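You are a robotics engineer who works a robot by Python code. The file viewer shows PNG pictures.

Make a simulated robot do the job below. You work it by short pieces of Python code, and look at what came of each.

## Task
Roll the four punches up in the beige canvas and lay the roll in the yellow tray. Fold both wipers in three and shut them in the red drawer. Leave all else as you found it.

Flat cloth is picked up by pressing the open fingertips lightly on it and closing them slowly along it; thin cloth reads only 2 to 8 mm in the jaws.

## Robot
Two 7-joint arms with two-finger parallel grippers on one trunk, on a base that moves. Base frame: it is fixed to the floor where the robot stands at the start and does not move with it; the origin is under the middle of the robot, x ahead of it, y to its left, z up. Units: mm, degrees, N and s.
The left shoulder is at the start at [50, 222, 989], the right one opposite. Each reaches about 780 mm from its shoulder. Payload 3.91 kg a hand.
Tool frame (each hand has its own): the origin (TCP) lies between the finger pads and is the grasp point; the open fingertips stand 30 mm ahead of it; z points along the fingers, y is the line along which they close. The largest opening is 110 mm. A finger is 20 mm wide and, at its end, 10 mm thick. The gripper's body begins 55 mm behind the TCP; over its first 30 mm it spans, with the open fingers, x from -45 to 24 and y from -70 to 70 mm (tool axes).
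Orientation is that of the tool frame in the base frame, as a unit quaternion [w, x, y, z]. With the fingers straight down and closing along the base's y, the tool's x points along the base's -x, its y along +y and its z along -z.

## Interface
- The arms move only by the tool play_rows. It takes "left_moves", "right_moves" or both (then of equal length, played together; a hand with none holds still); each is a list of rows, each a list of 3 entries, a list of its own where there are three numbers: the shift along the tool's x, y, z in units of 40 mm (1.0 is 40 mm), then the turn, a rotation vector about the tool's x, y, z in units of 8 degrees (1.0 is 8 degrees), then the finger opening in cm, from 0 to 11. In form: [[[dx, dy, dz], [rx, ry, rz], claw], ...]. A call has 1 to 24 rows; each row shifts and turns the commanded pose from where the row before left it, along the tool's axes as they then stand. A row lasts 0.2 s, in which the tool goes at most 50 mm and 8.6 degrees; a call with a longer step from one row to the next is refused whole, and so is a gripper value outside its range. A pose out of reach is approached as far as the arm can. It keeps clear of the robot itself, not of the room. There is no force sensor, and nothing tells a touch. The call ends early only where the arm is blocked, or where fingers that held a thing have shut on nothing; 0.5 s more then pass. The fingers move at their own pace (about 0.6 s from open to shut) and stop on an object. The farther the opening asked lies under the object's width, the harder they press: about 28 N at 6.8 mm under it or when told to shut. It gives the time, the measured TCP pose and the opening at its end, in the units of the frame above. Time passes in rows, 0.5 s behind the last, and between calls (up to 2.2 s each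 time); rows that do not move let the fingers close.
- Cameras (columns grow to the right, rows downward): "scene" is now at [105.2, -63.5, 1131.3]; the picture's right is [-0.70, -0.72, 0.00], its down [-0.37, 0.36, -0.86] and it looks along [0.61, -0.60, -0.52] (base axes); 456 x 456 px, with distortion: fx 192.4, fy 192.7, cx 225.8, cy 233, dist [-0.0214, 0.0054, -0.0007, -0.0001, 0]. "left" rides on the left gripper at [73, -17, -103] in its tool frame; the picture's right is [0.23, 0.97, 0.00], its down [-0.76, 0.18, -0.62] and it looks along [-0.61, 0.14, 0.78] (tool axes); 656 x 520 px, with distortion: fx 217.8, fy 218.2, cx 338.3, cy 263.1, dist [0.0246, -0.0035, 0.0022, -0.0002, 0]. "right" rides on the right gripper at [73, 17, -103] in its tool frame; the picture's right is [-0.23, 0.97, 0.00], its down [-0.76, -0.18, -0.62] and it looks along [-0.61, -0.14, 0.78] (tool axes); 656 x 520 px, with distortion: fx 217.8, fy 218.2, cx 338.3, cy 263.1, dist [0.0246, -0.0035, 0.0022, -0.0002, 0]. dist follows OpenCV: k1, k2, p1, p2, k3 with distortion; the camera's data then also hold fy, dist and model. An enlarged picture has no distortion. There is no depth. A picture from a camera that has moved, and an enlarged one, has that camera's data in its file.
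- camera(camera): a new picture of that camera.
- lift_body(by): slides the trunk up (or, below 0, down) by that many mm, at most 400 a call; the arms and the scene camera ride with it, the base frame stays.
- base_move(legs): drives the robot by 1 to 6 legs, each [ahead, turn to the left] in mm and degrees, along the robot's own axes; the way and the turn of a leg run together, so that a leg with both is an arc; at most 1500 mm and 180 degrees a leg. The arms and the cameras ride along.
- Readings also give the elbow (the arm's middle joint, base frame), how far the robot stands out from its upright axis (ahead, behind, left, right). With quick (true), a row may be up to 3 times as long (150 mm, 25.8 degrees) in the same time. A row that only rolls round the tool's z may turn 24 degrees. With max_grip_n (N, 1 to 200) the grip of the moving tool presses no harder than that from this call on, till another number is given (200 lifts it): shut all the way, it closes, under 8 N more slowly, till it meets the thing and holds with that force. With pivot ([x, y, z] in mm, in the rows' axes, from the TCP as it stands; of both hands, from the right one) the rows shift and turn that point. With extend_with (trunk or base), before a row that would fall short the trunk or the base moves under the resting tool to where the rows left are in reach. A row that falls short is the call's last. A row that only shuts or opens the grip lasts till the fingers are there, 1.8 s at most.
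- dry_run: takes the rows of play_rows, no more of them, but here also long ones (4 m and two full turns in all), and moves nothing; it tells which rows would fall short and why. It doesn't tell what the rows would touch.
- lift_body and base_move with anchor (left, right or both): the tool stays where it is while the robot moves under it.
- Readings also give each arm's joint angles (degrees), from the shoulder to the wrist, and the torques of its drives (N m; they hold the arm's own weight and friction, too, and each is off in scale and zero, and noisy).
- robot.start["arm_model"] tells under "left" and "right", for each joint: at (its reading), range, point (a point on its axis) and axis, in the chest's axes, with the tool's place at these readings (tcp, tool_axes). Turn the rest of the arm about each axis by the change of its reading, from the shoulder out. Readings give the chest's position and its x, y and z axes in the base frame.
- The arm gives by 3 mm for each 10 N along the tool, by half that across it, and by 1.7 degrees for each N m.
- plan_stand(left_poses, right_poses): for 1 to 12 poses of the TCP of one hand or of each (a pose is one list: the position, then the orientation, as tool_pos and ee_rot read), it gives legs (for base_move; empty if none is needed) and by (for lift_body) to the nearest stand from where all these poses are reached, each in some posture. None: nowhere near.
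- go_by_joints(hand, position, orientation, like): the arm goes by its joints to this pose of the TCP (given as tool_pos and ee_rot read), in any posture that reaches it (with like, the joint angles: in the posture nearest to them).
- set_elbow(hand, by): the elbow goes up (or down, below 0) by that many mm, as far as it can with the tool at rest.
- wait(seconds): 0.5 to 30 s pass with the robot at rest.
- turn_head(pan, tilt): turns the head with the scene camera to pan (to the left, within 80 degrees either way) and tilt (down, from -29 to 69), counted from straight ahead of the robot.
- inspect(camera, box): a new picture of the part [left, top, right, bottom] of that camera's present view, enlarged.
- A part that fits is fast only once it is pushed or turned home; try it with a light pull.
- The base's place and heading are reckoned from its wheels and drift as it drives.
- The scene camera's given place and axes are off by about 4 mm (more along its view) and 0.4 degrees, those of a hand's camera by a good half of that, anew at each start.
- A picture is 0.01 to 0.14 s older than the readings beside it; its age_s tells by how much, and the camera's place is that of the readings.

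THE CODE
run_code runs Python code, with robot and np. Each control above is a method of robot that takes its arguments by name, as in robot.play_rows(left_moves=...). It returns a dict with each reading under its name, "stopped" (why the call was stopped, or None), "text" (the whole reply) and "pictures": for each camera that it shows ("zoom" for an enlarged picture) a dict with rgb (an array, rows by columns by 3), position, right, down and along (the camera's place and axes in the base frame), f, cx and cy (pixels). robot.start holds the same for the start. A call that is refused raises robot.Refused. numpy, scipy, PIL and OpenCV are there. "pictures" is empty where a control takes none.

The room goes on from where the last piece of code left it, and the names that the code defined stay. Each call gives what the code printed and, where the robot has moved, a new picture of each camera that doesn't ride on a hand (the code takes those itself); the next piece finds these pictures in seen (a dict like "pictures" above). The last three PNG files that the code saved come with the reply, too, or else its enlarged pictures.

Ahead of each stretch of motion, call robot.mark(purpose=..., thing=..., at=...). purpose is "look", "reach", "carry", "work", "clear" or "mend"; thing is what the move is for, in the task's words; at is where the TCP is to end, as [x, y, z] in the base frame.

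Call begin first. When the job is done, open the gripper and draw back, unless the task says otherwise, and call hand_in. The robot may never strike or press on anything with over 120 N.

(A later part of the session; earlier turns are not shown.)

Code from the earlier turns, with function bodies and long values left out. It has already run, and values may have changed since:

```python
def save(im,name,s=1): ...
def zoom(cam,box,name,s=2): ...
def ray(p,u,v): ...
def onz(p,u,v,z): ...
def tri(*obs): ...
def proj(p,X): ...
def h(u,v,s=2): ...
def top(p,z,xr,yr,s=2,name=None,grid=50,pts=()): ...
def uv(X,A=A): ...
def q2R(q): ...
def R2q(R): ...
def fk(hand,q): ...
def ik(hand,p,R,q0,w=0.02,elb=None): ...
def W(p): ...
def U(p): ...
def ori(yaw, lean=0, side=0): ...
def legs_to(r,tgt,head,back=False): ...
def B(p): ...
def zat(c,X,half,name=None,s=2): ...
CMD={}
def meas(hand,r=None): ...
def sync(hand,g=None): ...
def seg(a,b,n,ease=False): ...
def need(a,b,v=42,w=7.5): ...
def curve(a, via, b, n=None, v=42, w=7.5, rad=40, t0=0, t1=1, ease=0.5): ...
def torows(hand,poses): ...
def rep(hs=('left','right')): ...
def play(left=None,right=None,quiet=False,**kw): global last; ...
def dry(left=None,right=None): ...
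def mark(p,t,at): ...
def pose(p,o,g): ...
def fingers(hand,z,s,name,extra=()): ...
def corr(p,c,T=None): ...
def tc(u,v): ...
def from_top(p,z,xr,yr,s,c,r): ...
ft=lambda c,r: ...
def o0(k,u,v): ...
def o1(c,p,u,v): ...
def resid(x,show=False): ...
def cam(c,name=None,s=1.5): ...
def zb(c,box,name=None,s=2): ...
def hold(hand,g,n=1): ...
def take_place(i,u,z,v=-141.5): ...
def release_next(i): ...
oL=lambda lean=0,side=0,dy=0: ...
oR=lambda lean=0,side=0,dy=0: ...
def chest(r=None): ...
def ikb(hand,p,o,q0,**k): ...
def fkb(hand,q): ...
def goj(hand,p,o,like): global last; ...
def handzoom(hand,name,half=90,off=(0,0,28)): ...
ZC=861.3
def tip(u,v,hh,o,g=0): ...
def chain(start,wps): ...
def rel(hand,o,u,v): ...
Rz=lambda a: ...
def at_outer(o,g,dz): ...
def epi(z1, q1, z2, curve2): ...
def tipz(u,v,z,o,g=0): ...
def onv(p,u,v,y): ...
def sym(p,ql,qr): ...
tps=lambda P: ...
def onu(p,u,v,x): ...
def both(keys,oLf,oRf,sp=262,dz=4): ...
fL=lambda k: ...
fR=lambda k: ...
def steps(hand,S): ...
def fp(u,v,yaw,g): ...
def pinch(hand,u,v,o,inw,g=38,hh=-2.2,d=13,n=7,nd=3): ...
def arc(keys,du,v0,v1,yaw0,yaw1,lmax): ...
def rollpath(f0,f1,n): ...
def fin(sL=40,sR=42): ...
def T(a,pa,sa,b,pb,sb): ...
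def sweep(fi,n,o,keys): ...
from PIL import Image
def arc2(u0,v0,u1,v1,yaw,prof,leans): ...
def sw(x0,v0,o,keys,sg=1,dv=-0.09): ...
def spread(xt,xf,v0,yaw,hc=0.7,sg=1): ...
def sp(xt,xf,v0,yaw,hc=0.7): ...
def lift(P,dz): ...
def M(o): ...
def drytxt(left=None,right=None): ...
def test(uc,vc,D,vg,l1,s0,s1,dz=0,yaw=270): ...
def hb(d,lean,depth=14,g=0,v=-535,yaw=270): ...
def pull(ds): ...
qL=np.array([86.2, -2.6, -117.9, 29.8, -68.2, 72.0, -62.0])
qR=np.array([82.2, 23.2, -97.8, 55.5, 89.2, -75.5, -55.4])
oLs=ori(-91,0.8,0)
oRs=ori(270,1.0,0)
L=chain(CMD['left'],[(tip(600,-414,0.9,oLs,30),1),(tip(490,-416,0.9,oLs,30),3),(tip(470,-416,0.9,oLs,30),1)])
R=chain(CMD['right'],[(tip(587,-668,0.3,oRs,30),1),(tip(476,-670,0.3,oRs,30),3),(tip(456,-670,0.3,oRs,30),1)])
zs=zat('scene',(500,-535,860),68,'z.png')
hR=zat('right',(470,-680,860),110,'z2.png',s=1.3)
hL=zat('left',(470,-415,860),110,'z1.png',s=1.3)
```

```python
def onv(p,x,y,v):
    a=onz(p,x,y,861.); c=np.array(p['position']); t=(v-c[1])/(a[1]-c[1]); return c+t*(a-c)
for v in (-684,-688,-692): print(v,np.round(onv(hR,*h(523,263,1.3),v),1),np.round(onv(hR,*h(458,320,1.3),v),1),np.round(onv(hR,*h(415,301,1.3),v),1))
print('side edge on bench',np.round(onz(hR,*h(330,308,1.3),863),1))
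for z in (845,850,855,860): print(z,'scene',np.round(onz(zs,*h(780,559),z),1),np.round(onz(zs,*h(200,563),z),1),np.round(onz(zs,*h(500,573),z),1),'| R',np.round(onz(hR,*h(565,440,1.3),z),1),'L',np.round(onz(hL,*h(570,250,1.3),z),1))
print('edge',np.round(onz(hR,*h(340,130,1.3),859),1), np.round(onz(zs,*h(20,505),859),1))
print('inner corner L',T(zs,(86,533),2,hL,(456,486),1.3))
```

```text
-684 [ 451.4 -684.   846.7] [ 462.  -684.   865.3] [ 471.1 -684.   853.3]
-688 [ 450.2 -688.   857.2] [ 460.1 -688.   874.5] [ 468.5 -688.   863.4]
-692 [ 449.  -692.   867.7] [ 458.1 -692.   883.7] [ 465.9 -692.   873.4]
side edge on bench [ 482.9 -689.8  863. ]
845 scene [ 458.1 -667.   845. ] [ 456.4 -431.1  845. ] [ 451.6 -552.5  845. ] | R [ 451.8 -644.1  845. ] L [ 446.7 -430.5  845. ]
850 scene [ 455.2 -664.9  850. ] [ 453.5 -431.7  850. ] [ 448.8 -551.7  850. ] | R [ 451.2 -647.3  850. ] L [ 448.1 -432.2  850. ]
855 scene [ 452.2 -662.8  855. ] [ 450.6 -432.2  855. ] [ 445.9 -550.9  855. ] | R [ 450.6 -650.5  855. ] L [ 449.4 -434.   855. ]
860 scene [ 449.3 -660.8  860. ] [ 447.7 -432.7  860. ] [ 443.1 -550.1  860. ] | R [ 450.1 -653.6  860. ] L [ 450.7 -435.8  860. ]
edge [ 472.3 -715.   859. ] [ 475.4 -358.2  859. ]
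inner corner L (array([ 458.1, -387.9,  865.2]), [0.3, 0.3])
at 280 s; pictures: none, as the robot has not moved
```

```python
def farf(uf,zf,v,yaw,lean,g):
    a=np.radians(lean)
    return tipz(uf-g/2*np.cos(a),v,zf-g/2*np.sin(a),ori(yaw,lean,0),g)
def edgegrab(hand,v,yaw,zc,u0=492,u1=477):
    S=[farf(tps(CMD[hand])[0]+CMD[hand][2]/2+4,869.5,v,yaw,0.5,44),farf(u0,869.5,v,yaw,0,62),farf(u0,zc,v,yaw,0,62),farf(u0-6,zc,v,yaw,0,62),farf(u1,zc,v,yaw,0,62),farf(u1,zc+4,v,yaw,6,62)]
    for i in range(1,7):
        f=i/6; S.append(farf(u1-2*f,868+1*f,v,yaw,6+46*f,62))
    return S
L=edgegrab('left',-417,-90,ZC+1.2); R=edgegrab('right',-669,270,ZC+0.8)
print(steps('left',L),steps('right',R)); print(drytxt(left=L,right=R))
```

```text
[(7.7, 1.0), (5.7, 0.5), (7.0, 0.0), (6.0, 0.0), (9.0, 0.0), (3.0, 6.0), (4.7, 7.7), (5.8, 7.7), (5.7, 7.7), (5.7, 7.7), (5.6, 7.7), (5.6, 7.7)] [(8.2, 0.5), (8.3, 0.5), (7.4, 0.0), (6.0, 0.0), (9.0, 0.0), (3.0, 6.0), (4.5, 7.7), (5.8, 7.7), (5.7, 7.7), (5.7, 7.7), (5.6, 7.7), (5.6, 7.7)]
12 rows: every row is in reach
at 280 s; pictures: scene
```

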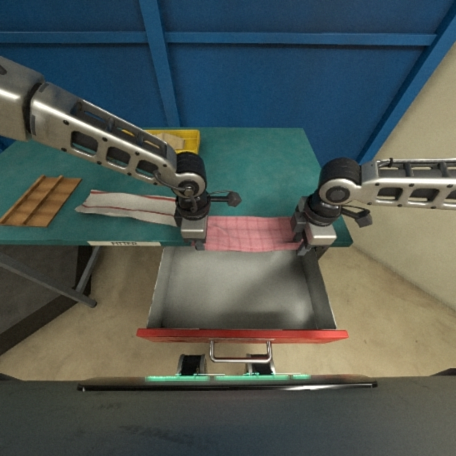

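```python
mark('reach','pink wiper',(450,-543,887))
play(left=L,right=R)
zs=zat('scene',(490,-535,860),75,'z.png')
handzoom('right','z2.png',120); handzoom('left','z1.png',120)
```

```text
left at [ 431.2 -416.8  863.5] err [-1.   0.2  0.5] [-0.  -0.2 -0. ] w 62.1 q [89.6, 3.1, -140.8, 125.6, -159.7, 93.1, 56.6] tq [8.33, 0.09, 3.33, 1.97, -0.38, 0.73, 0.04] elb [ 424. -253. 1169.]
right at [ 431.6 -669.1  863. ] err [-0.7 -0.1 -0. ] [0.  0.1 0.3] w 61.9 q [62.6, 54.9, -118.7, 135.5, -13.1, -81.4, 18.7] tq [7.14, 2.38, 3.14, 3.94, -0.79, -0.26, -0.02] elb [ 292. -935. 1093.]
t 283.9 chest [  78.1 -481.  1187.2] stopped None
at 284 s; pictures: scene, z.png, z2.png, z1.png
```

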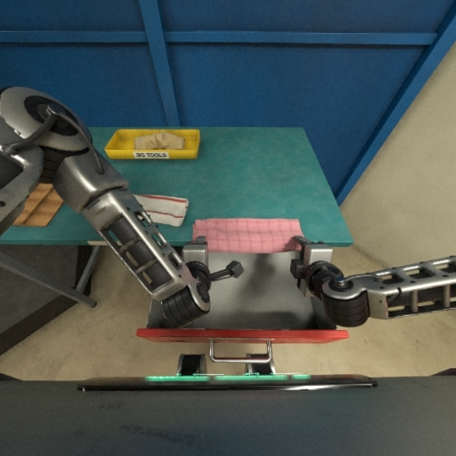

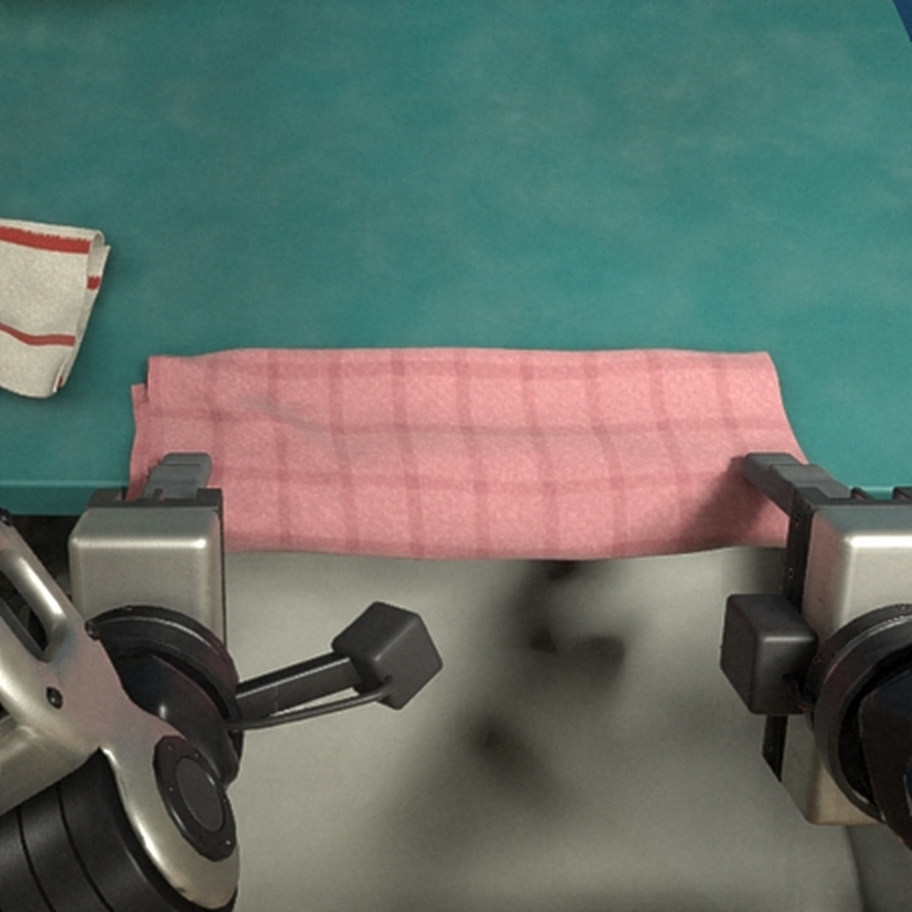

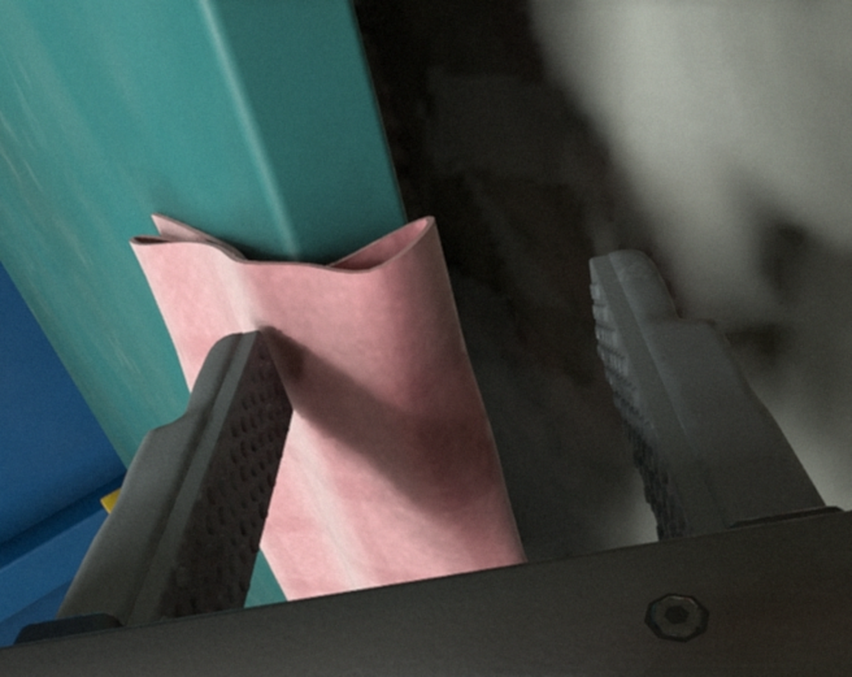

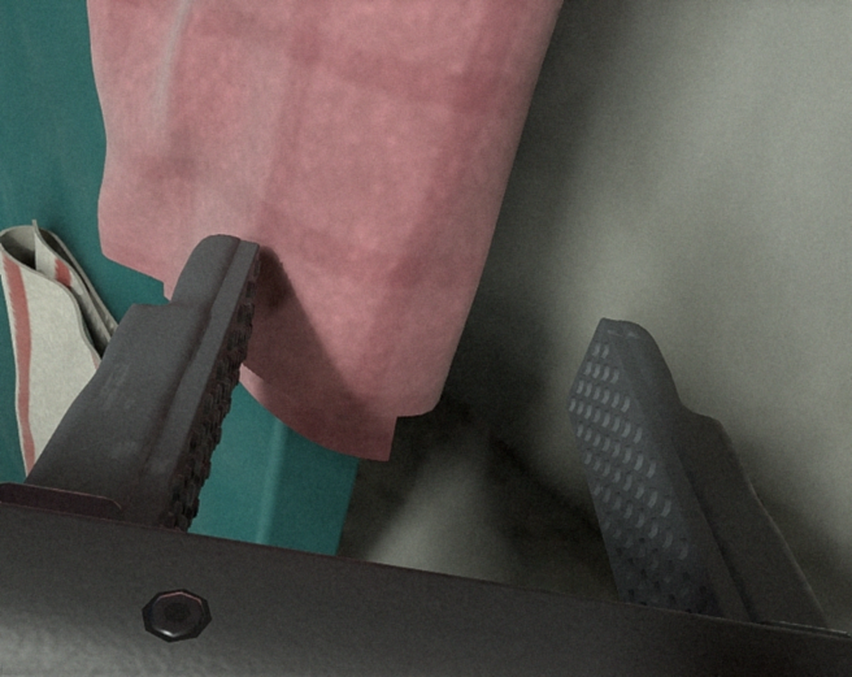

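```python
pr=cam('right'); pl=cam('left')
hR=zat('right',(452,-680,850),90); hL=zat('left',(452,-410,850),90)
save(hR,'z2.png',1.3) if False else None
Image.fromarray(hR['rgb']).resize((852,677)).save('z2.png'); Image.fromarray(hL['rgb']).resize((852,677)).save('z1.png')
for z in (830,840,850): print(z,np.round(onz(zs,*h(760,547),z),1),np.round(onz(zs,*h(240,552),z),1))
for (u,z) in [(450,835),(446,842),(442,848),(438,855)]:
    print((u,z),np.round(np.array(proj(hR,[u,-688,z]))*1.3),np.round(np.array(proj(hL,[u,-395,z]))*1.3))
```

```text
830 [ 460.4 -676.4  830. ] [ 458.  -437.7  830. ]
840 [ 454.7 -672.2  840. ] [ 452.3 -438.6  840. ]
850 [ 449. -668.  850.] [ 446.6 -439.5  850. ]
(450, 835) [506. 238.] [487. 407.]
(446, 842) [485. 265.] [469. 433.]
(442, 848) [468. 291.] [455. 458.]
(438, 855) [443. 322.] [435. 488.]
at 284 s; pictures: z2.png, z1.png
```

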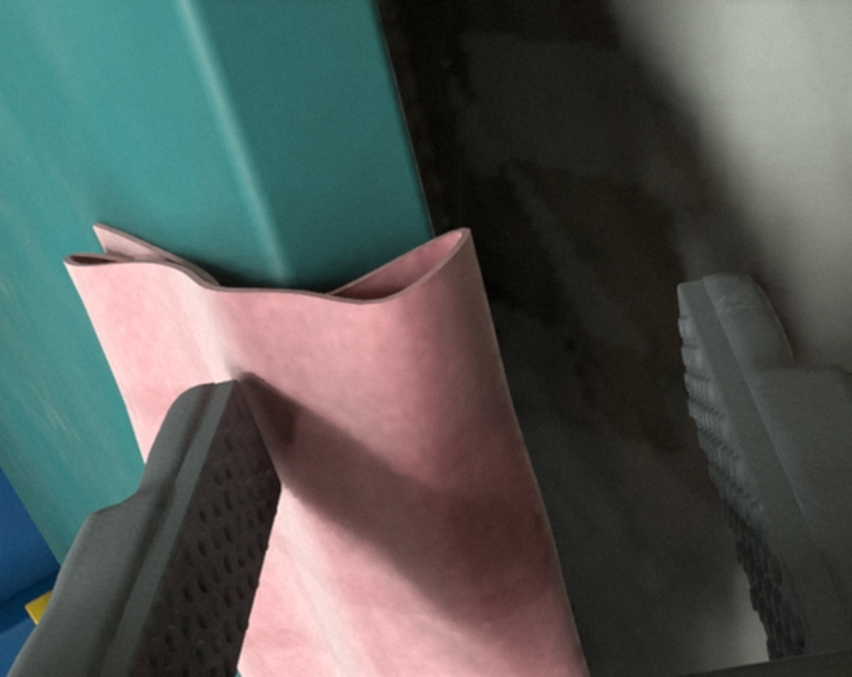

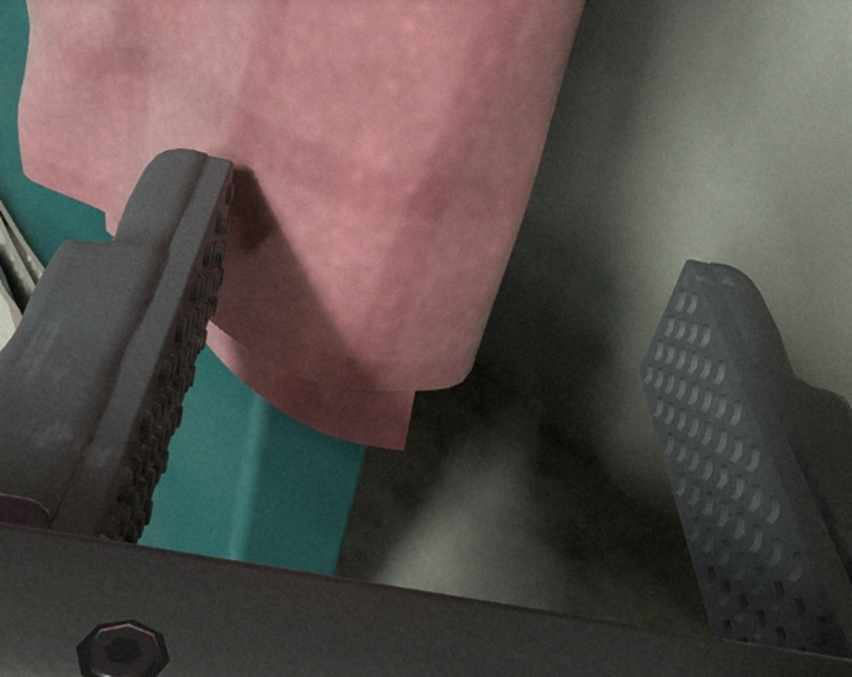

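```python
def uzline(p,x,y):
    a=onz(p,x,y,830.); b=onz(p,x,y,850.); return a,b
def cross(l1,l2):
    (a,b),(c,d)=l1,l2
    t=(c[0]-a[0])/((b[0]-a[0])-(d[0]-c[0])); return np.round(a+t*(b-a),1),np.round(c+t*(d-c),1)
print('R',cross(uzline(zs,*h(770,547)),uzline(hR,*h(498,350,1.3))))
print('L',cross(uzline(zs,*h(228,552)),uzline(hL,*h(510,255,1.3))))
for z in (835,840,845): print(z,np.round(onz(hR,*h(468,230,1.3),z),1),np.round(onz(hL,*h(468,378,1.3),z),1))
print('slab lower edge',[np.round(onu(hR,*h(400,90,1.3),u),1) for u in (471,473,475)],[np.round(onu(hL,*h(350,510,1.3),u),1) for u in (471,473,475)])
print('slab upper edge',np.round(onz(hR,*h(220,100,1.3),858.8),1),np.round(onz(hL,*h(245,490,1.3),858.8),1))
```

```text
R (array([ 457.1, -678.6,  835.7]), array([ 457.1, -669.5,  835.7]))
L (array([ 455.8, -432.6,  833.9]), array([ 455.8, -418.8,  833.9]))
835 [ 458.8 -687.7  835. ] [ 455.5 -396.9  835. ]
840 [ 451.1 -691.1  840. ] [ 451.2 -401.1  840. ]
845 [ 443.4 -694.5  845. ] [ 446.9 -405.4  845. ]
slab lower edge [array([ 471., -705.,  833.]), array([ 473., -705.,  832.]), array([ 475., -704.,  830.])] [array([ 471., -356.,  838.]), array([ 473., -354.,  837.]), array([ 475., -351.,  835.])]
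slab upper edge [ 471.  -712.8  858.8] [ 476.7 -363.6  858.8]
at 284 s; pictures: none, as the robot has not moved
```

```python
def nearf(un,zn,v,yaw,lean,g):
    a=np.radians(lean)
    return tipz(un+g/2*np.cos(a),v,zn+g/2*np.sin(a),ori(yaw,lean,0),g)
SC=[(444,815,80),(460,814,83),(473,815,83),(475,819.5,82),(467.5,825.5,76),(460.5,834.5,66),(456.5,845.5,52),(457.5,856.5,36)]
L=[nearf(u+0.5,z-1,-417,-90,52,g) for u,z,g in SC]; R=[nearf(u,z+0.5,-669,270,52,g) for u,z,g in SC]
print(steps('left',L)); print(drytxt(left=L,right=R))
play(left=L,right=R)
handzoom('right','z2.png',100); handzoom('left','z1.png',100)
zs=zat('scene',(490,-535,860),75,'z.png')
```

```text
[(13.2, 0.0), (16.9, 0.0), (13.0, 0.0), (4.4, 0.0), (10.0, 0.0), (11.3, 0.0), (10.0, 0.0), (6.1, 0.0)]
8 rows: every row is in reach
left at [ 444.3 -416.2  888.8] err [-1.1  0.8  0.6] [ 0.1 -0.1  0. ] w 36.0 q [94.1, 5.6, -138.1, 127.7, -157.1, 90.9, 53.9] tq [9.09, 0.08, 3.92, 1.5, -0.37, 0.74, 0.07] elb [ 424. -240. 1194.]
right at [ 444.1 -669.1  889.6] err [-0.9 -0.1 -0.1] [ 0.1  0.1 -0.2] w 35.9 q [66.8, 56.2, -116.5, 138.1, -7.2, -81.5, 16.1] tq [7.29, 1.1, 3.49, 3.17, -0.71, -0.18, -0.05] elb [ 294. -939. 1108.]
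t 285.9 chest [  78.  -481.  1187.8] stopped None
at 286 s; pictures: scene, z2.png, z1.png, z.png
```

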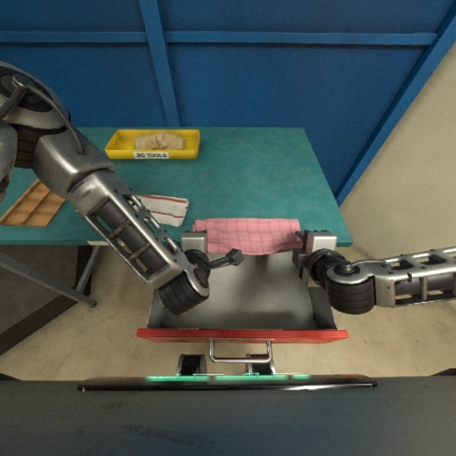

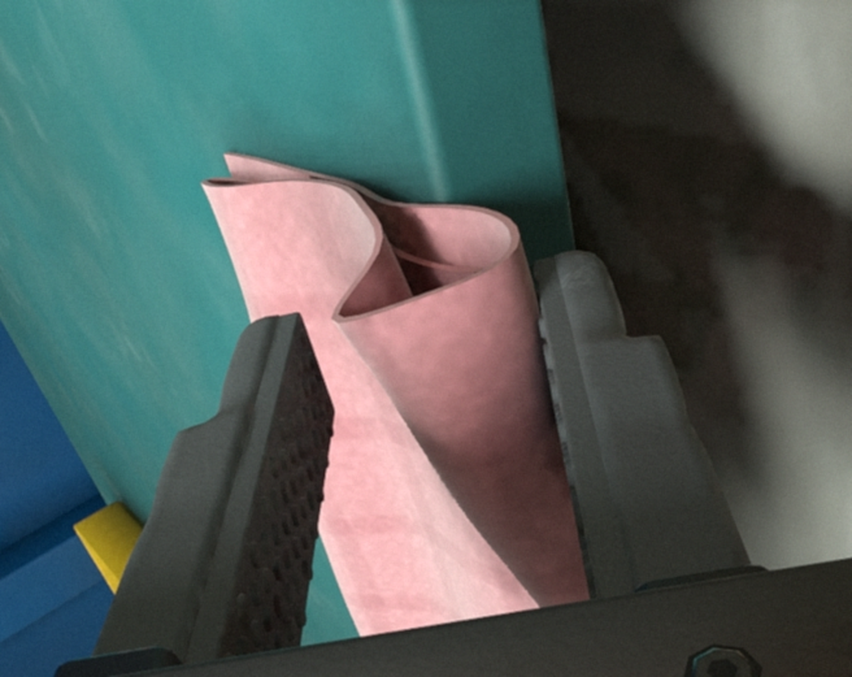

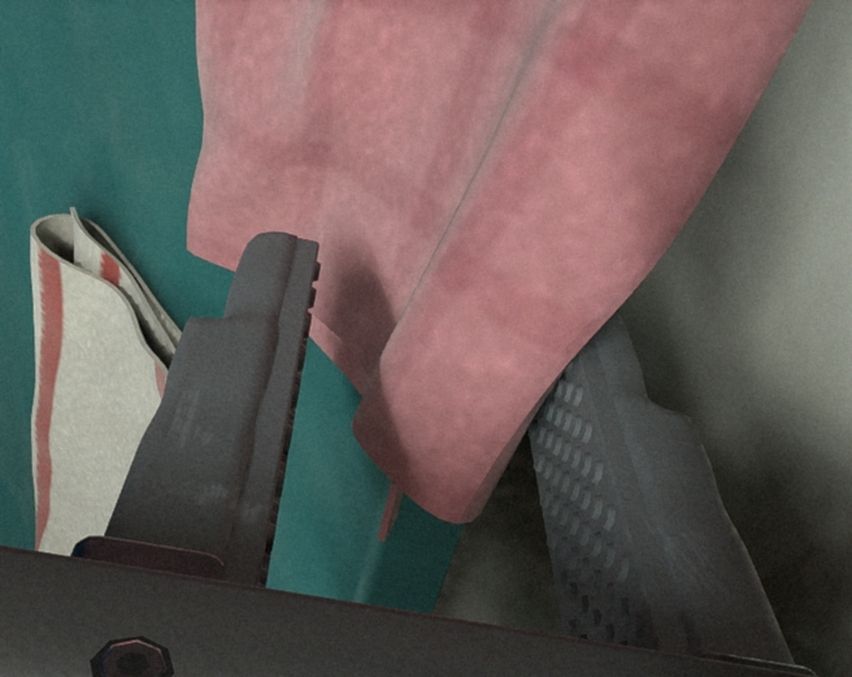

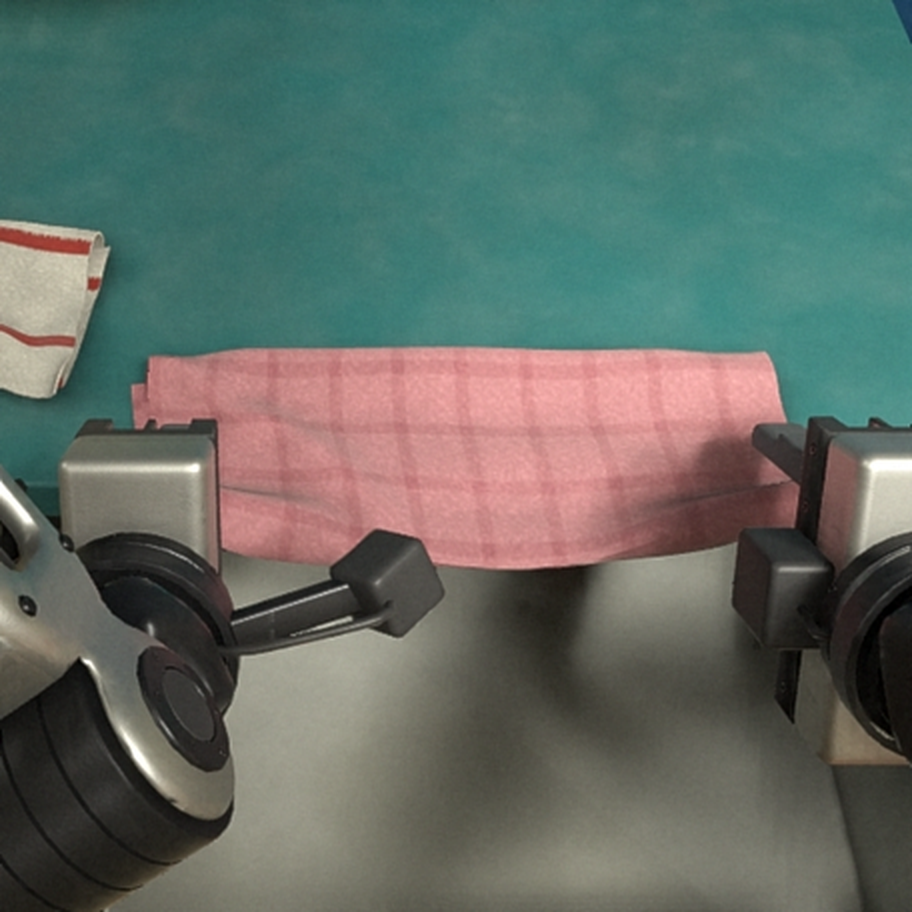

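```python
KK=[(44,857,40),(36,857.5,42),(28,858,40),(20,858.5,37),(12,859,34)]
L=[nearf(458.5,z,-417,-90,l,g) for l,z,g in KK]+[farf(491,862.3,-417,-90,5,g) for g in (32,26,20,14)]
R=[nearf(458,z-0.5,-669,270,l,g) for l,z,g in KK]+[farf(490,861.4,-669,270,5,g) for g in (32,26,20,14)]
print(steps('left',L)); print(drytxt(left=L,right=R))
play(left=L,right=R)
handzoom('right','z2.png',100); handzoom('left','z1.png',100)
zs=zat('scene',(490,-535,860),75,'z.png')
```

```text
[(7.9, 8.0), (6.0, 8.0), (4.2, 8.0), (3.7, 8.0), (3.5, 8.0), (3.7, 7.0), (3.0, 0.0), (3.0, 0.0), (3.0, 0.0)]
9 rows: every row is in reach
left at [ 480.  -416.5  893.5] err [-1.4  0.5  1.9] [-0.2  0.   0.2] w 13.9 q [101.6, 18.4, -124.6, 105.2, -92.2, 56.9, -4.8] tq [10.11, 0.9, 4.42, -0.17, -0.17, 0.15, 0.0] elb [ 410. -178. 1236.]
right at [ 479.8 -668.9  892.7] err [-0.6  0.1  2. ] [ 0.1 -0.2  0.1] w 13.4 q [84.7, 49.7, -105.2, 114.2, 73.7, -72.0, -21.6] tq [10.44, -0.34, 4.47, 0.28, -0.06, 0.1, -0.08] elb [ 337. -916. 1165.]
t 288.2 chest [  77.6 -480.9 1189.2] stopped None
at 288 s; pictures: scene, z2.png, z1.png, z.png
```

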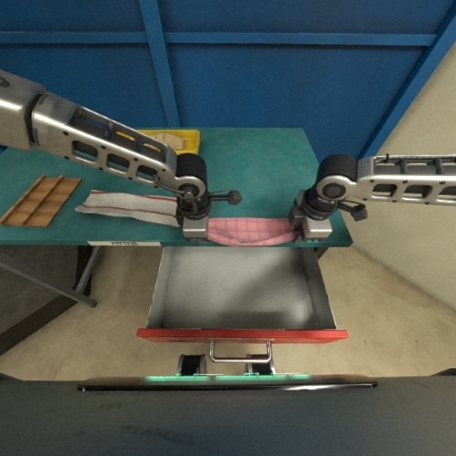

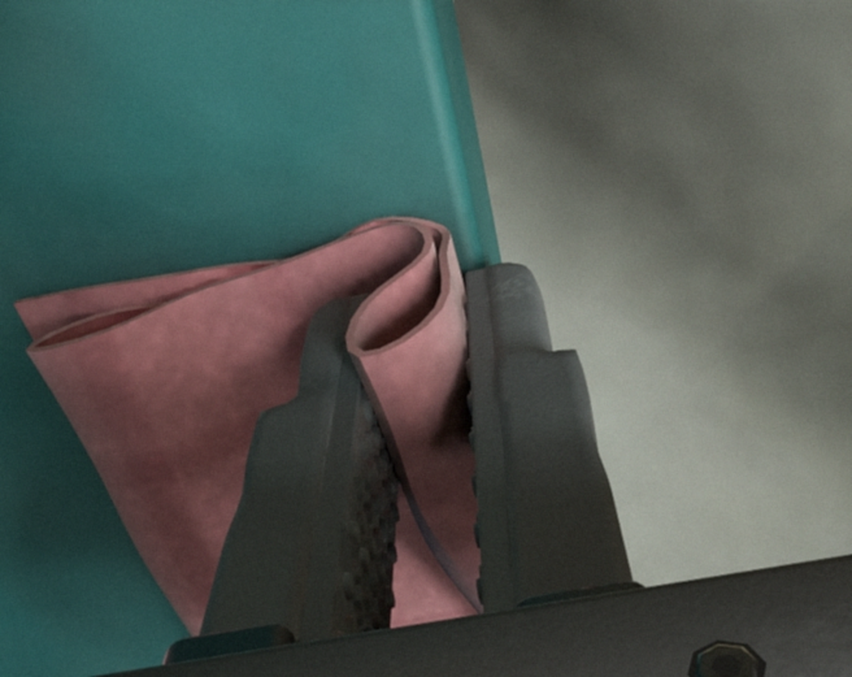

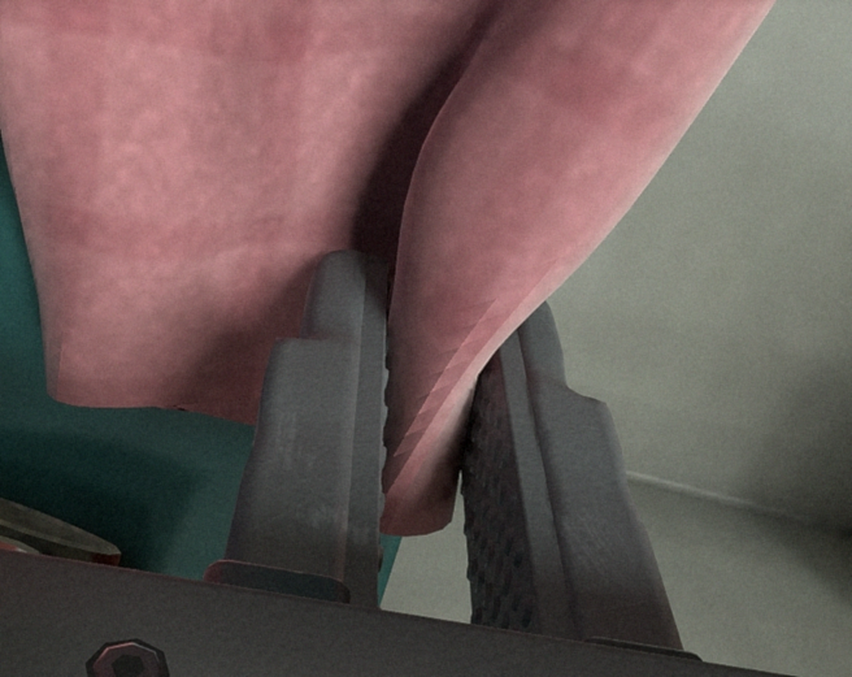

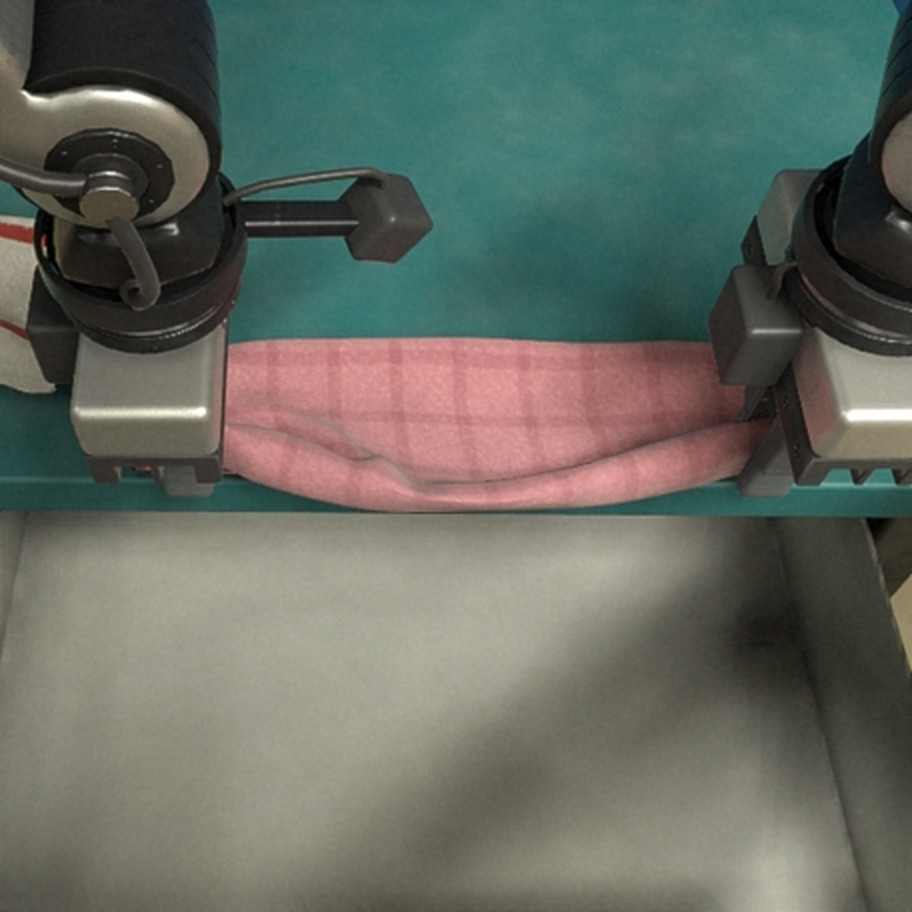

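```python
L=[farf(490,863.6,-417,-90,5,7),farf(488,864,-417,-90,5,0),farf(488,864.3,-417,-90,5,0)]
R=[farf(489,862.8,-669,270,5,7),farf(487,863.2,-669,270,5,0),farf(487,863.5,-669,270,5,0)]
play(left=L[1:],right=R[1:])
handzoom('right','z2.png',100); handzoom('left','z1.png',100)
```

```text
left at [ 484.5 -417.2  896.3] err [-0.9 -0.2  2.1] [-0.3 -0.1  0. ] w 4.6 q [101.7, 18.4, -124.2, 104.4, -91.6, 57.1, -5.9] tq [10.01, 1.02, 3.9, -0.38, -0.01, 0.26, 0.01] elb [ 410. -178. 1237.]
right at [ 483.8 -668.7  895.7] err [-0.6  0.3  2.3] [ 0.3 -0.1  0.2] w 6.3 q [85.0, 49.5, -104.8, 113.5, 74.5, -72.1, -22.5] tq [10.63, -0.02, 4.35, 0.2, -0.19, 0.01, -0.01] elb [ 338. -915. 1166.]
t 289.1 chest [  77.7 -481.  1189.2] stopped None
at 289 s; pictures: scene, z2.png, z1.png
```

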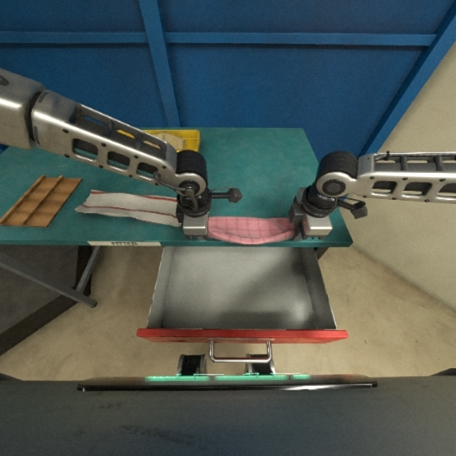

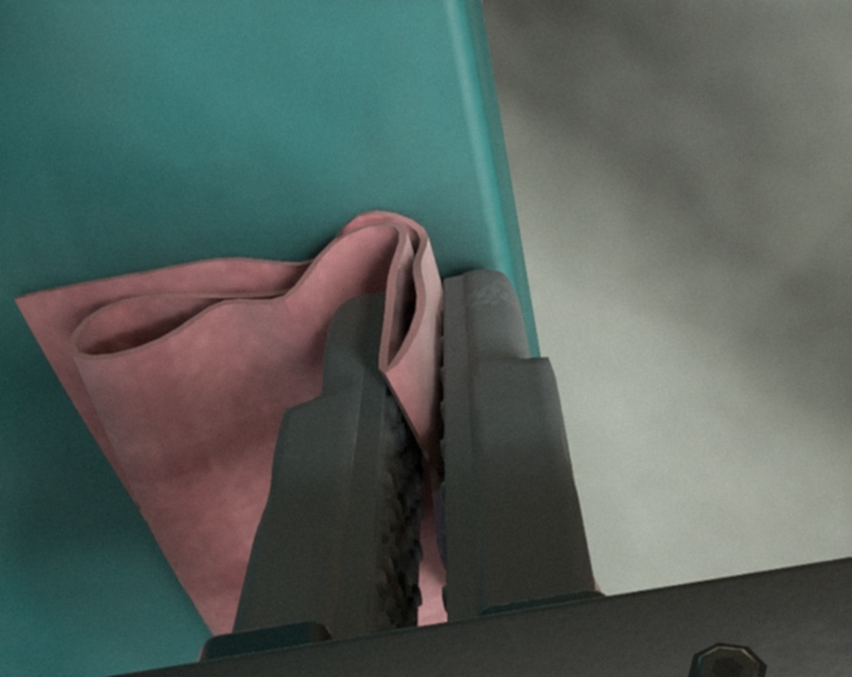

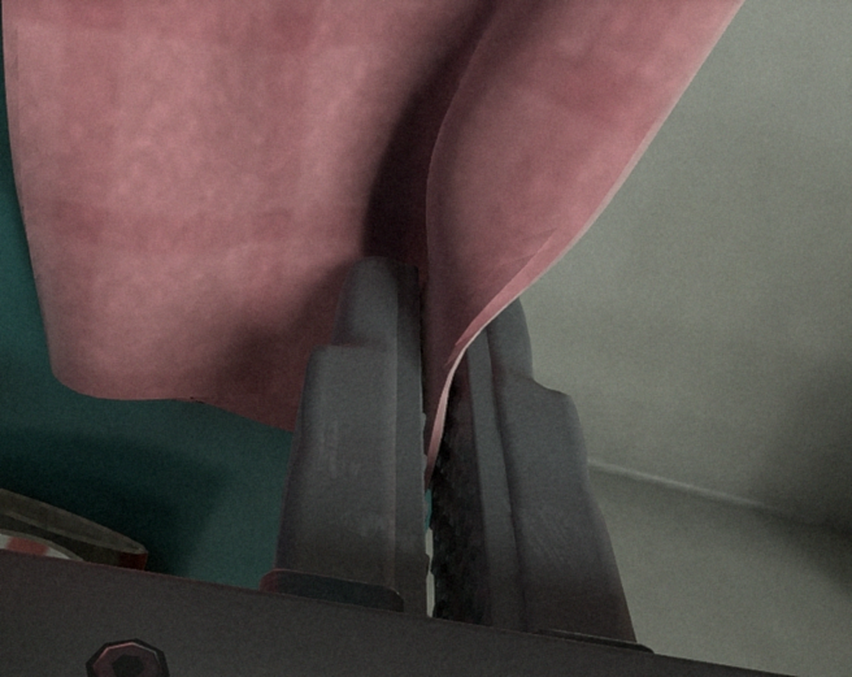

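```python
KP=[(487,880,7,0.03,1),(484,915,10,0.1,1),(470,940,13,0.25,1),(442,935,17,0.5,1),(424,905,20,0.75,1),(418,865,22,0.92,1),(420,835,23,1,1),(424,815,24,1,1)]
L=chain(CMD['left'],[(tipz(u,-416+27*f,z,ori(-90,l,0)),n) for u,z,l,f,n in KP])
R=chain(CMD['right'],[(tipz(u-1,-670+25*f,z,ori(270,l,0)),n) for u,z,l,f,n in KP])
print(steps('left',L)); print(drytxt(left=L,right=R))
mark('carry','pink wiper',(375,-517,762))
play(left=L,right=R)
handzoom('right','z2.png',170); handzoom('left','z1.png',170)
zs=zat('scene',(430,-517,780),85,'z.png')
```

```text
[(15.8, 2.0), (35.1, 3.0), (29.5, 3.0), (31.3, 4.0), (36.8, 3.0), (41.2, 2.0), (30.3, 1.0), (20.5, 1.0)]
8 rows: every row is in reach
left at [ 411.  -388.1  842.4] err [-0.8  0.9 -0. ] [-0.1 -0.1  0. ] w 4.2 q [90.8, 21.2, -131.8, 126.5, -141.0, 68.9, 33.7] tq [9.51, 0.89, 3.84, 1.91, -0.2, 0.26, -0.02] elb [ 408. -163. 1179.]
right at [ 409.8 -645.1  842.5] err [-1.  -0.1  0.1] [-0.   0.1 -0.3] w 4.1 q [74.2, 48.8, -116.7, 132.6, 29.5, -73.7, 11.1] tq [8.88, 1.37, 3.81, 2.82, -0.35, -0.05, -0.07] elb [ 331. -913. 1123.]
t 291.2 chest [  78.  -480.8 1188.4] stopped None
at 292 s; pictures: scene, z2.png, z1.png, z.png
```

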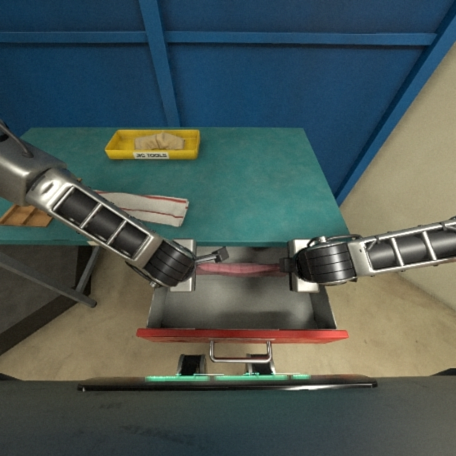

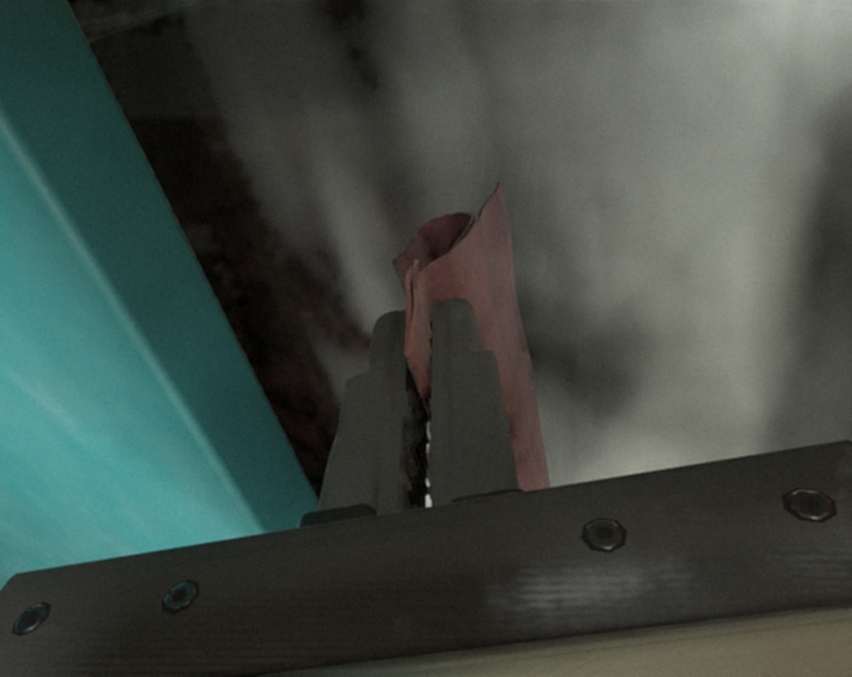

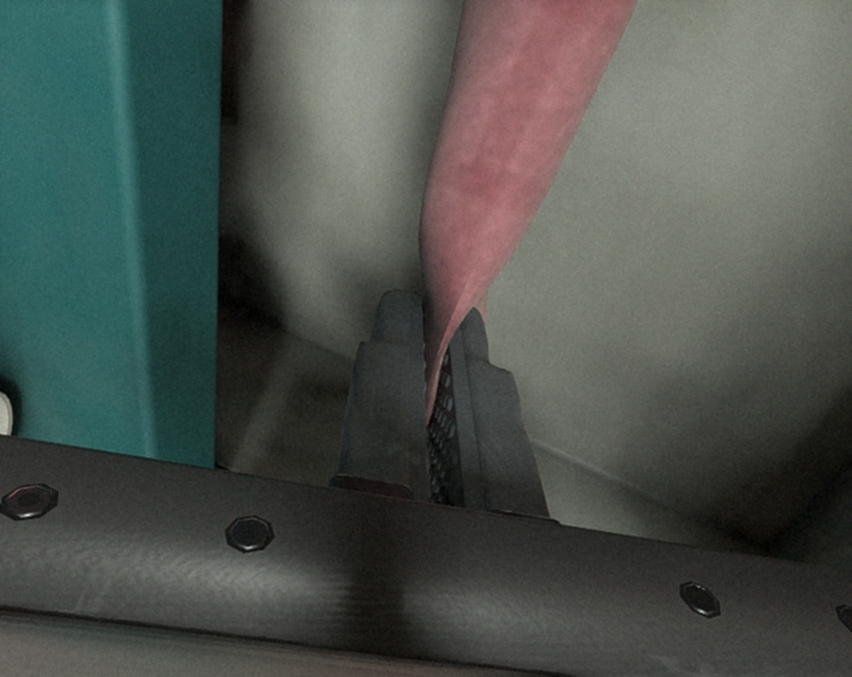

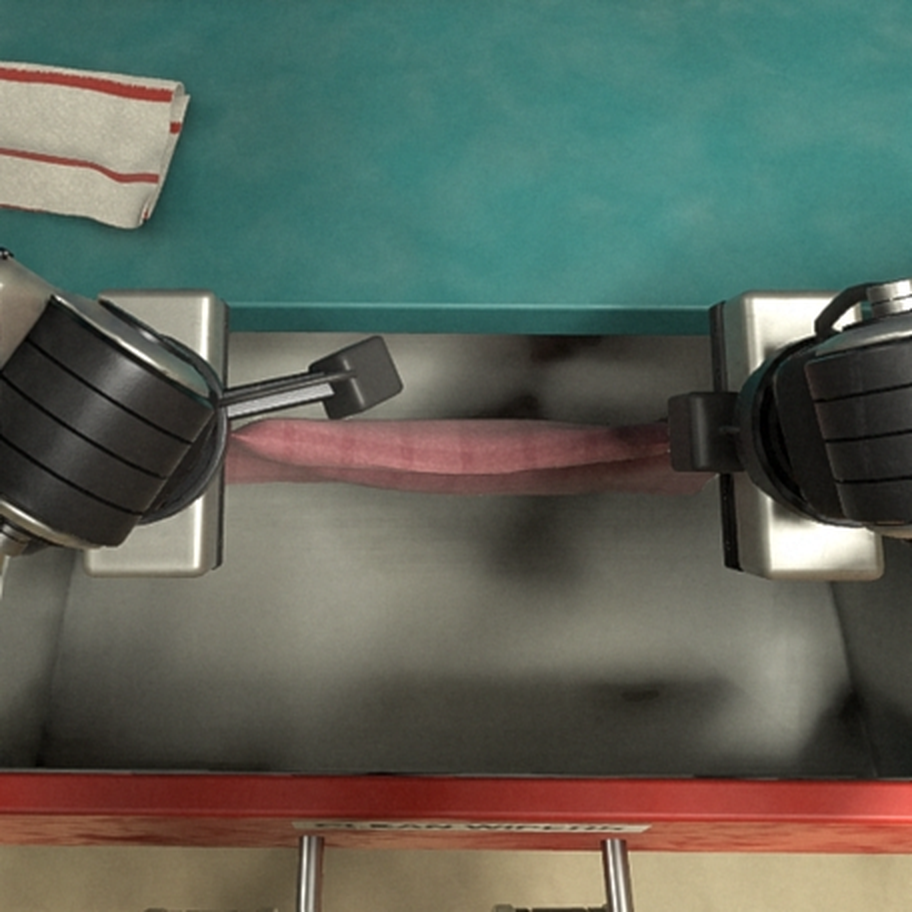

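```python
def bright(p,name,s=1.3,gam=0.6):
    a=(255*(p['rgb']/255.)**gam).astype(np.uint8); Image.fromarray(a).resize((int(a.shape[1]*s),int(a.shape[0]*s)),Image.LANCZOS).save(name)
hR=zat('right',(422,-660,780),60); bright(hR,'z2.png')
s2=zat('scene',(425,-640,770),30); bright(s2,'z1.png',2)
```

```text
at 292 s; pictures: z2.png, z1.png
```

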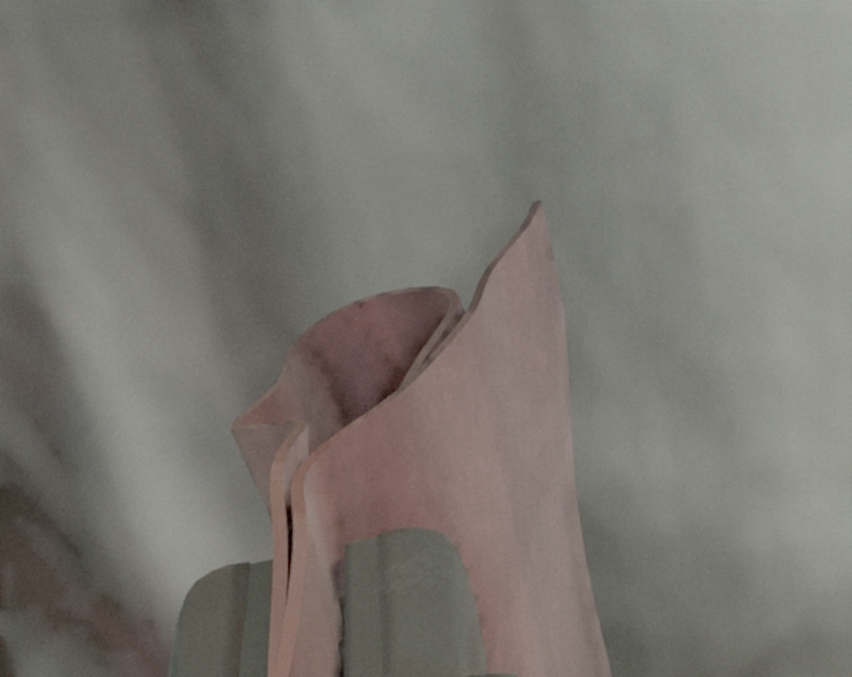

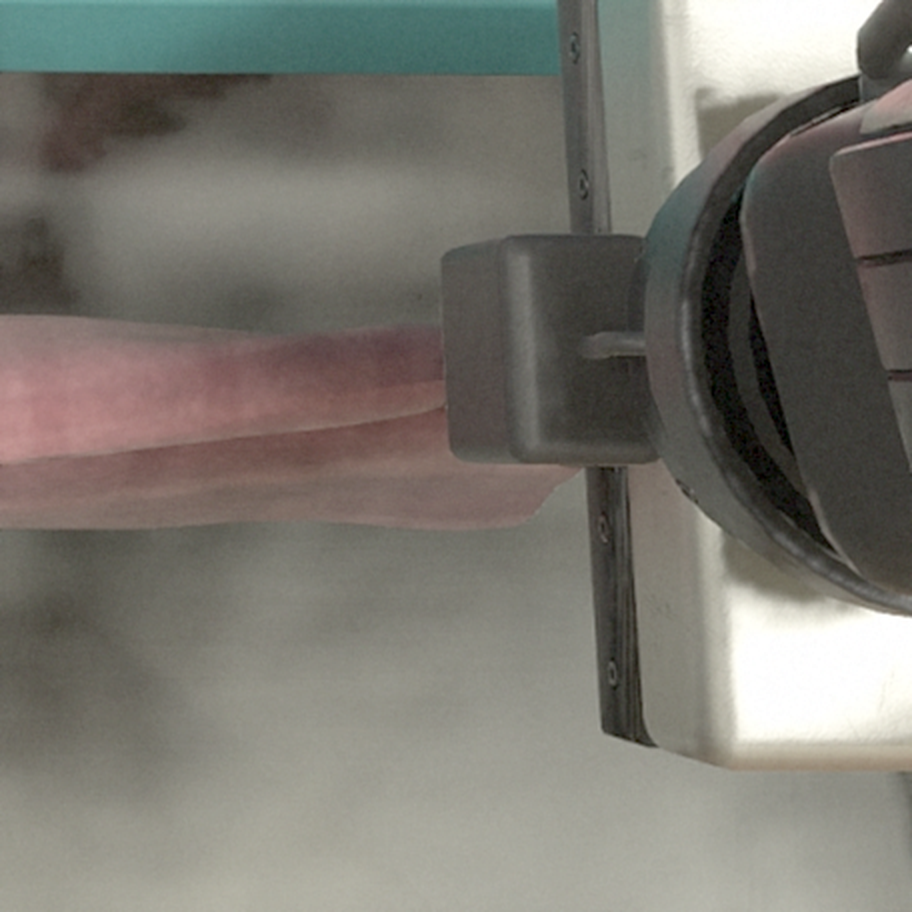

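```python
print(T(s2,(533,520),2,hR,(539,201),1.3))
for v in (-655,-660,-665): print(v,np.round(onv(hR,*h(445,288,1.3),v),1))
```

```text
(array([ 422.7, -661.2,  741.9]), [0.7, 0.7])
-655 [ 432.3 -655.   750.9]
-660 [ 425.7 -660.   765.6]
-665 [ 419.  -665.   780.2]
at 292 s; pictures: none, as the robot has not moved
```

```python
KP=[(440,805,24),(450,798,24),(450,794,24),(441,787,24),(426,775,24),(410,760,24),(397,745,24),(388,732,24)]
L=[tipz(u,-389,z,ori(-90,l,0)) for u,z,l in KP]; R=[tipz(u,-645,z,ori(270,l,0)) for u,z,l in KP]
print(steps('left',L)); print(drytxt(left=L,right=R))
play(left=L,right=R)
hR=zat('right',(400,-655,730),110); bright(hR,'z2.png')
hL=zat('left',(400,-410,730),130); bright(hL,'z1.png')
zs=zat('scene',(400,-517,730),75); bright(zs,'z.png',2,0.75)
```

```text
[(18.9, 0.0), (12.2, 0.0), (4.0, 0.0), (11.4, 0.0), (19.2, 0.0), (21.9, 0.0), (19.8, 0.0), (15.8, 0.0)]
8 rows: every row is in reach
left at [ 374.8 -389.   759.7] err [-1.   0.   0.3] [-0.1 -0.1  0. ] w 4.2 q [73.6, 19.5, -134.1, 118.5, -155.6, 71.9, 37.2] tq [8.21, 0.14, 3.26, 2.84, -0.23, 0.32, 0.04] elb [ 395. -171. 1094.]
right at [ 375.1 -645.4  759.2] err [-0.7 -0.4 -0.2] [-0.   0.1 -0.3] w 4.2 q [60.2, 44.8, -120.7, 123.8, 13.5, -70.5, 17.8] tq [8.24, 1.31, 2.63, 3.18, -0.3, -0.07, -0.06] elb [ 321. -898. 1068.]
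t 293.9 chest [  78.1 -481.  1188.3] stopped None
at 294 s; pictures: scene, z2.png, z1.png, z.png
```

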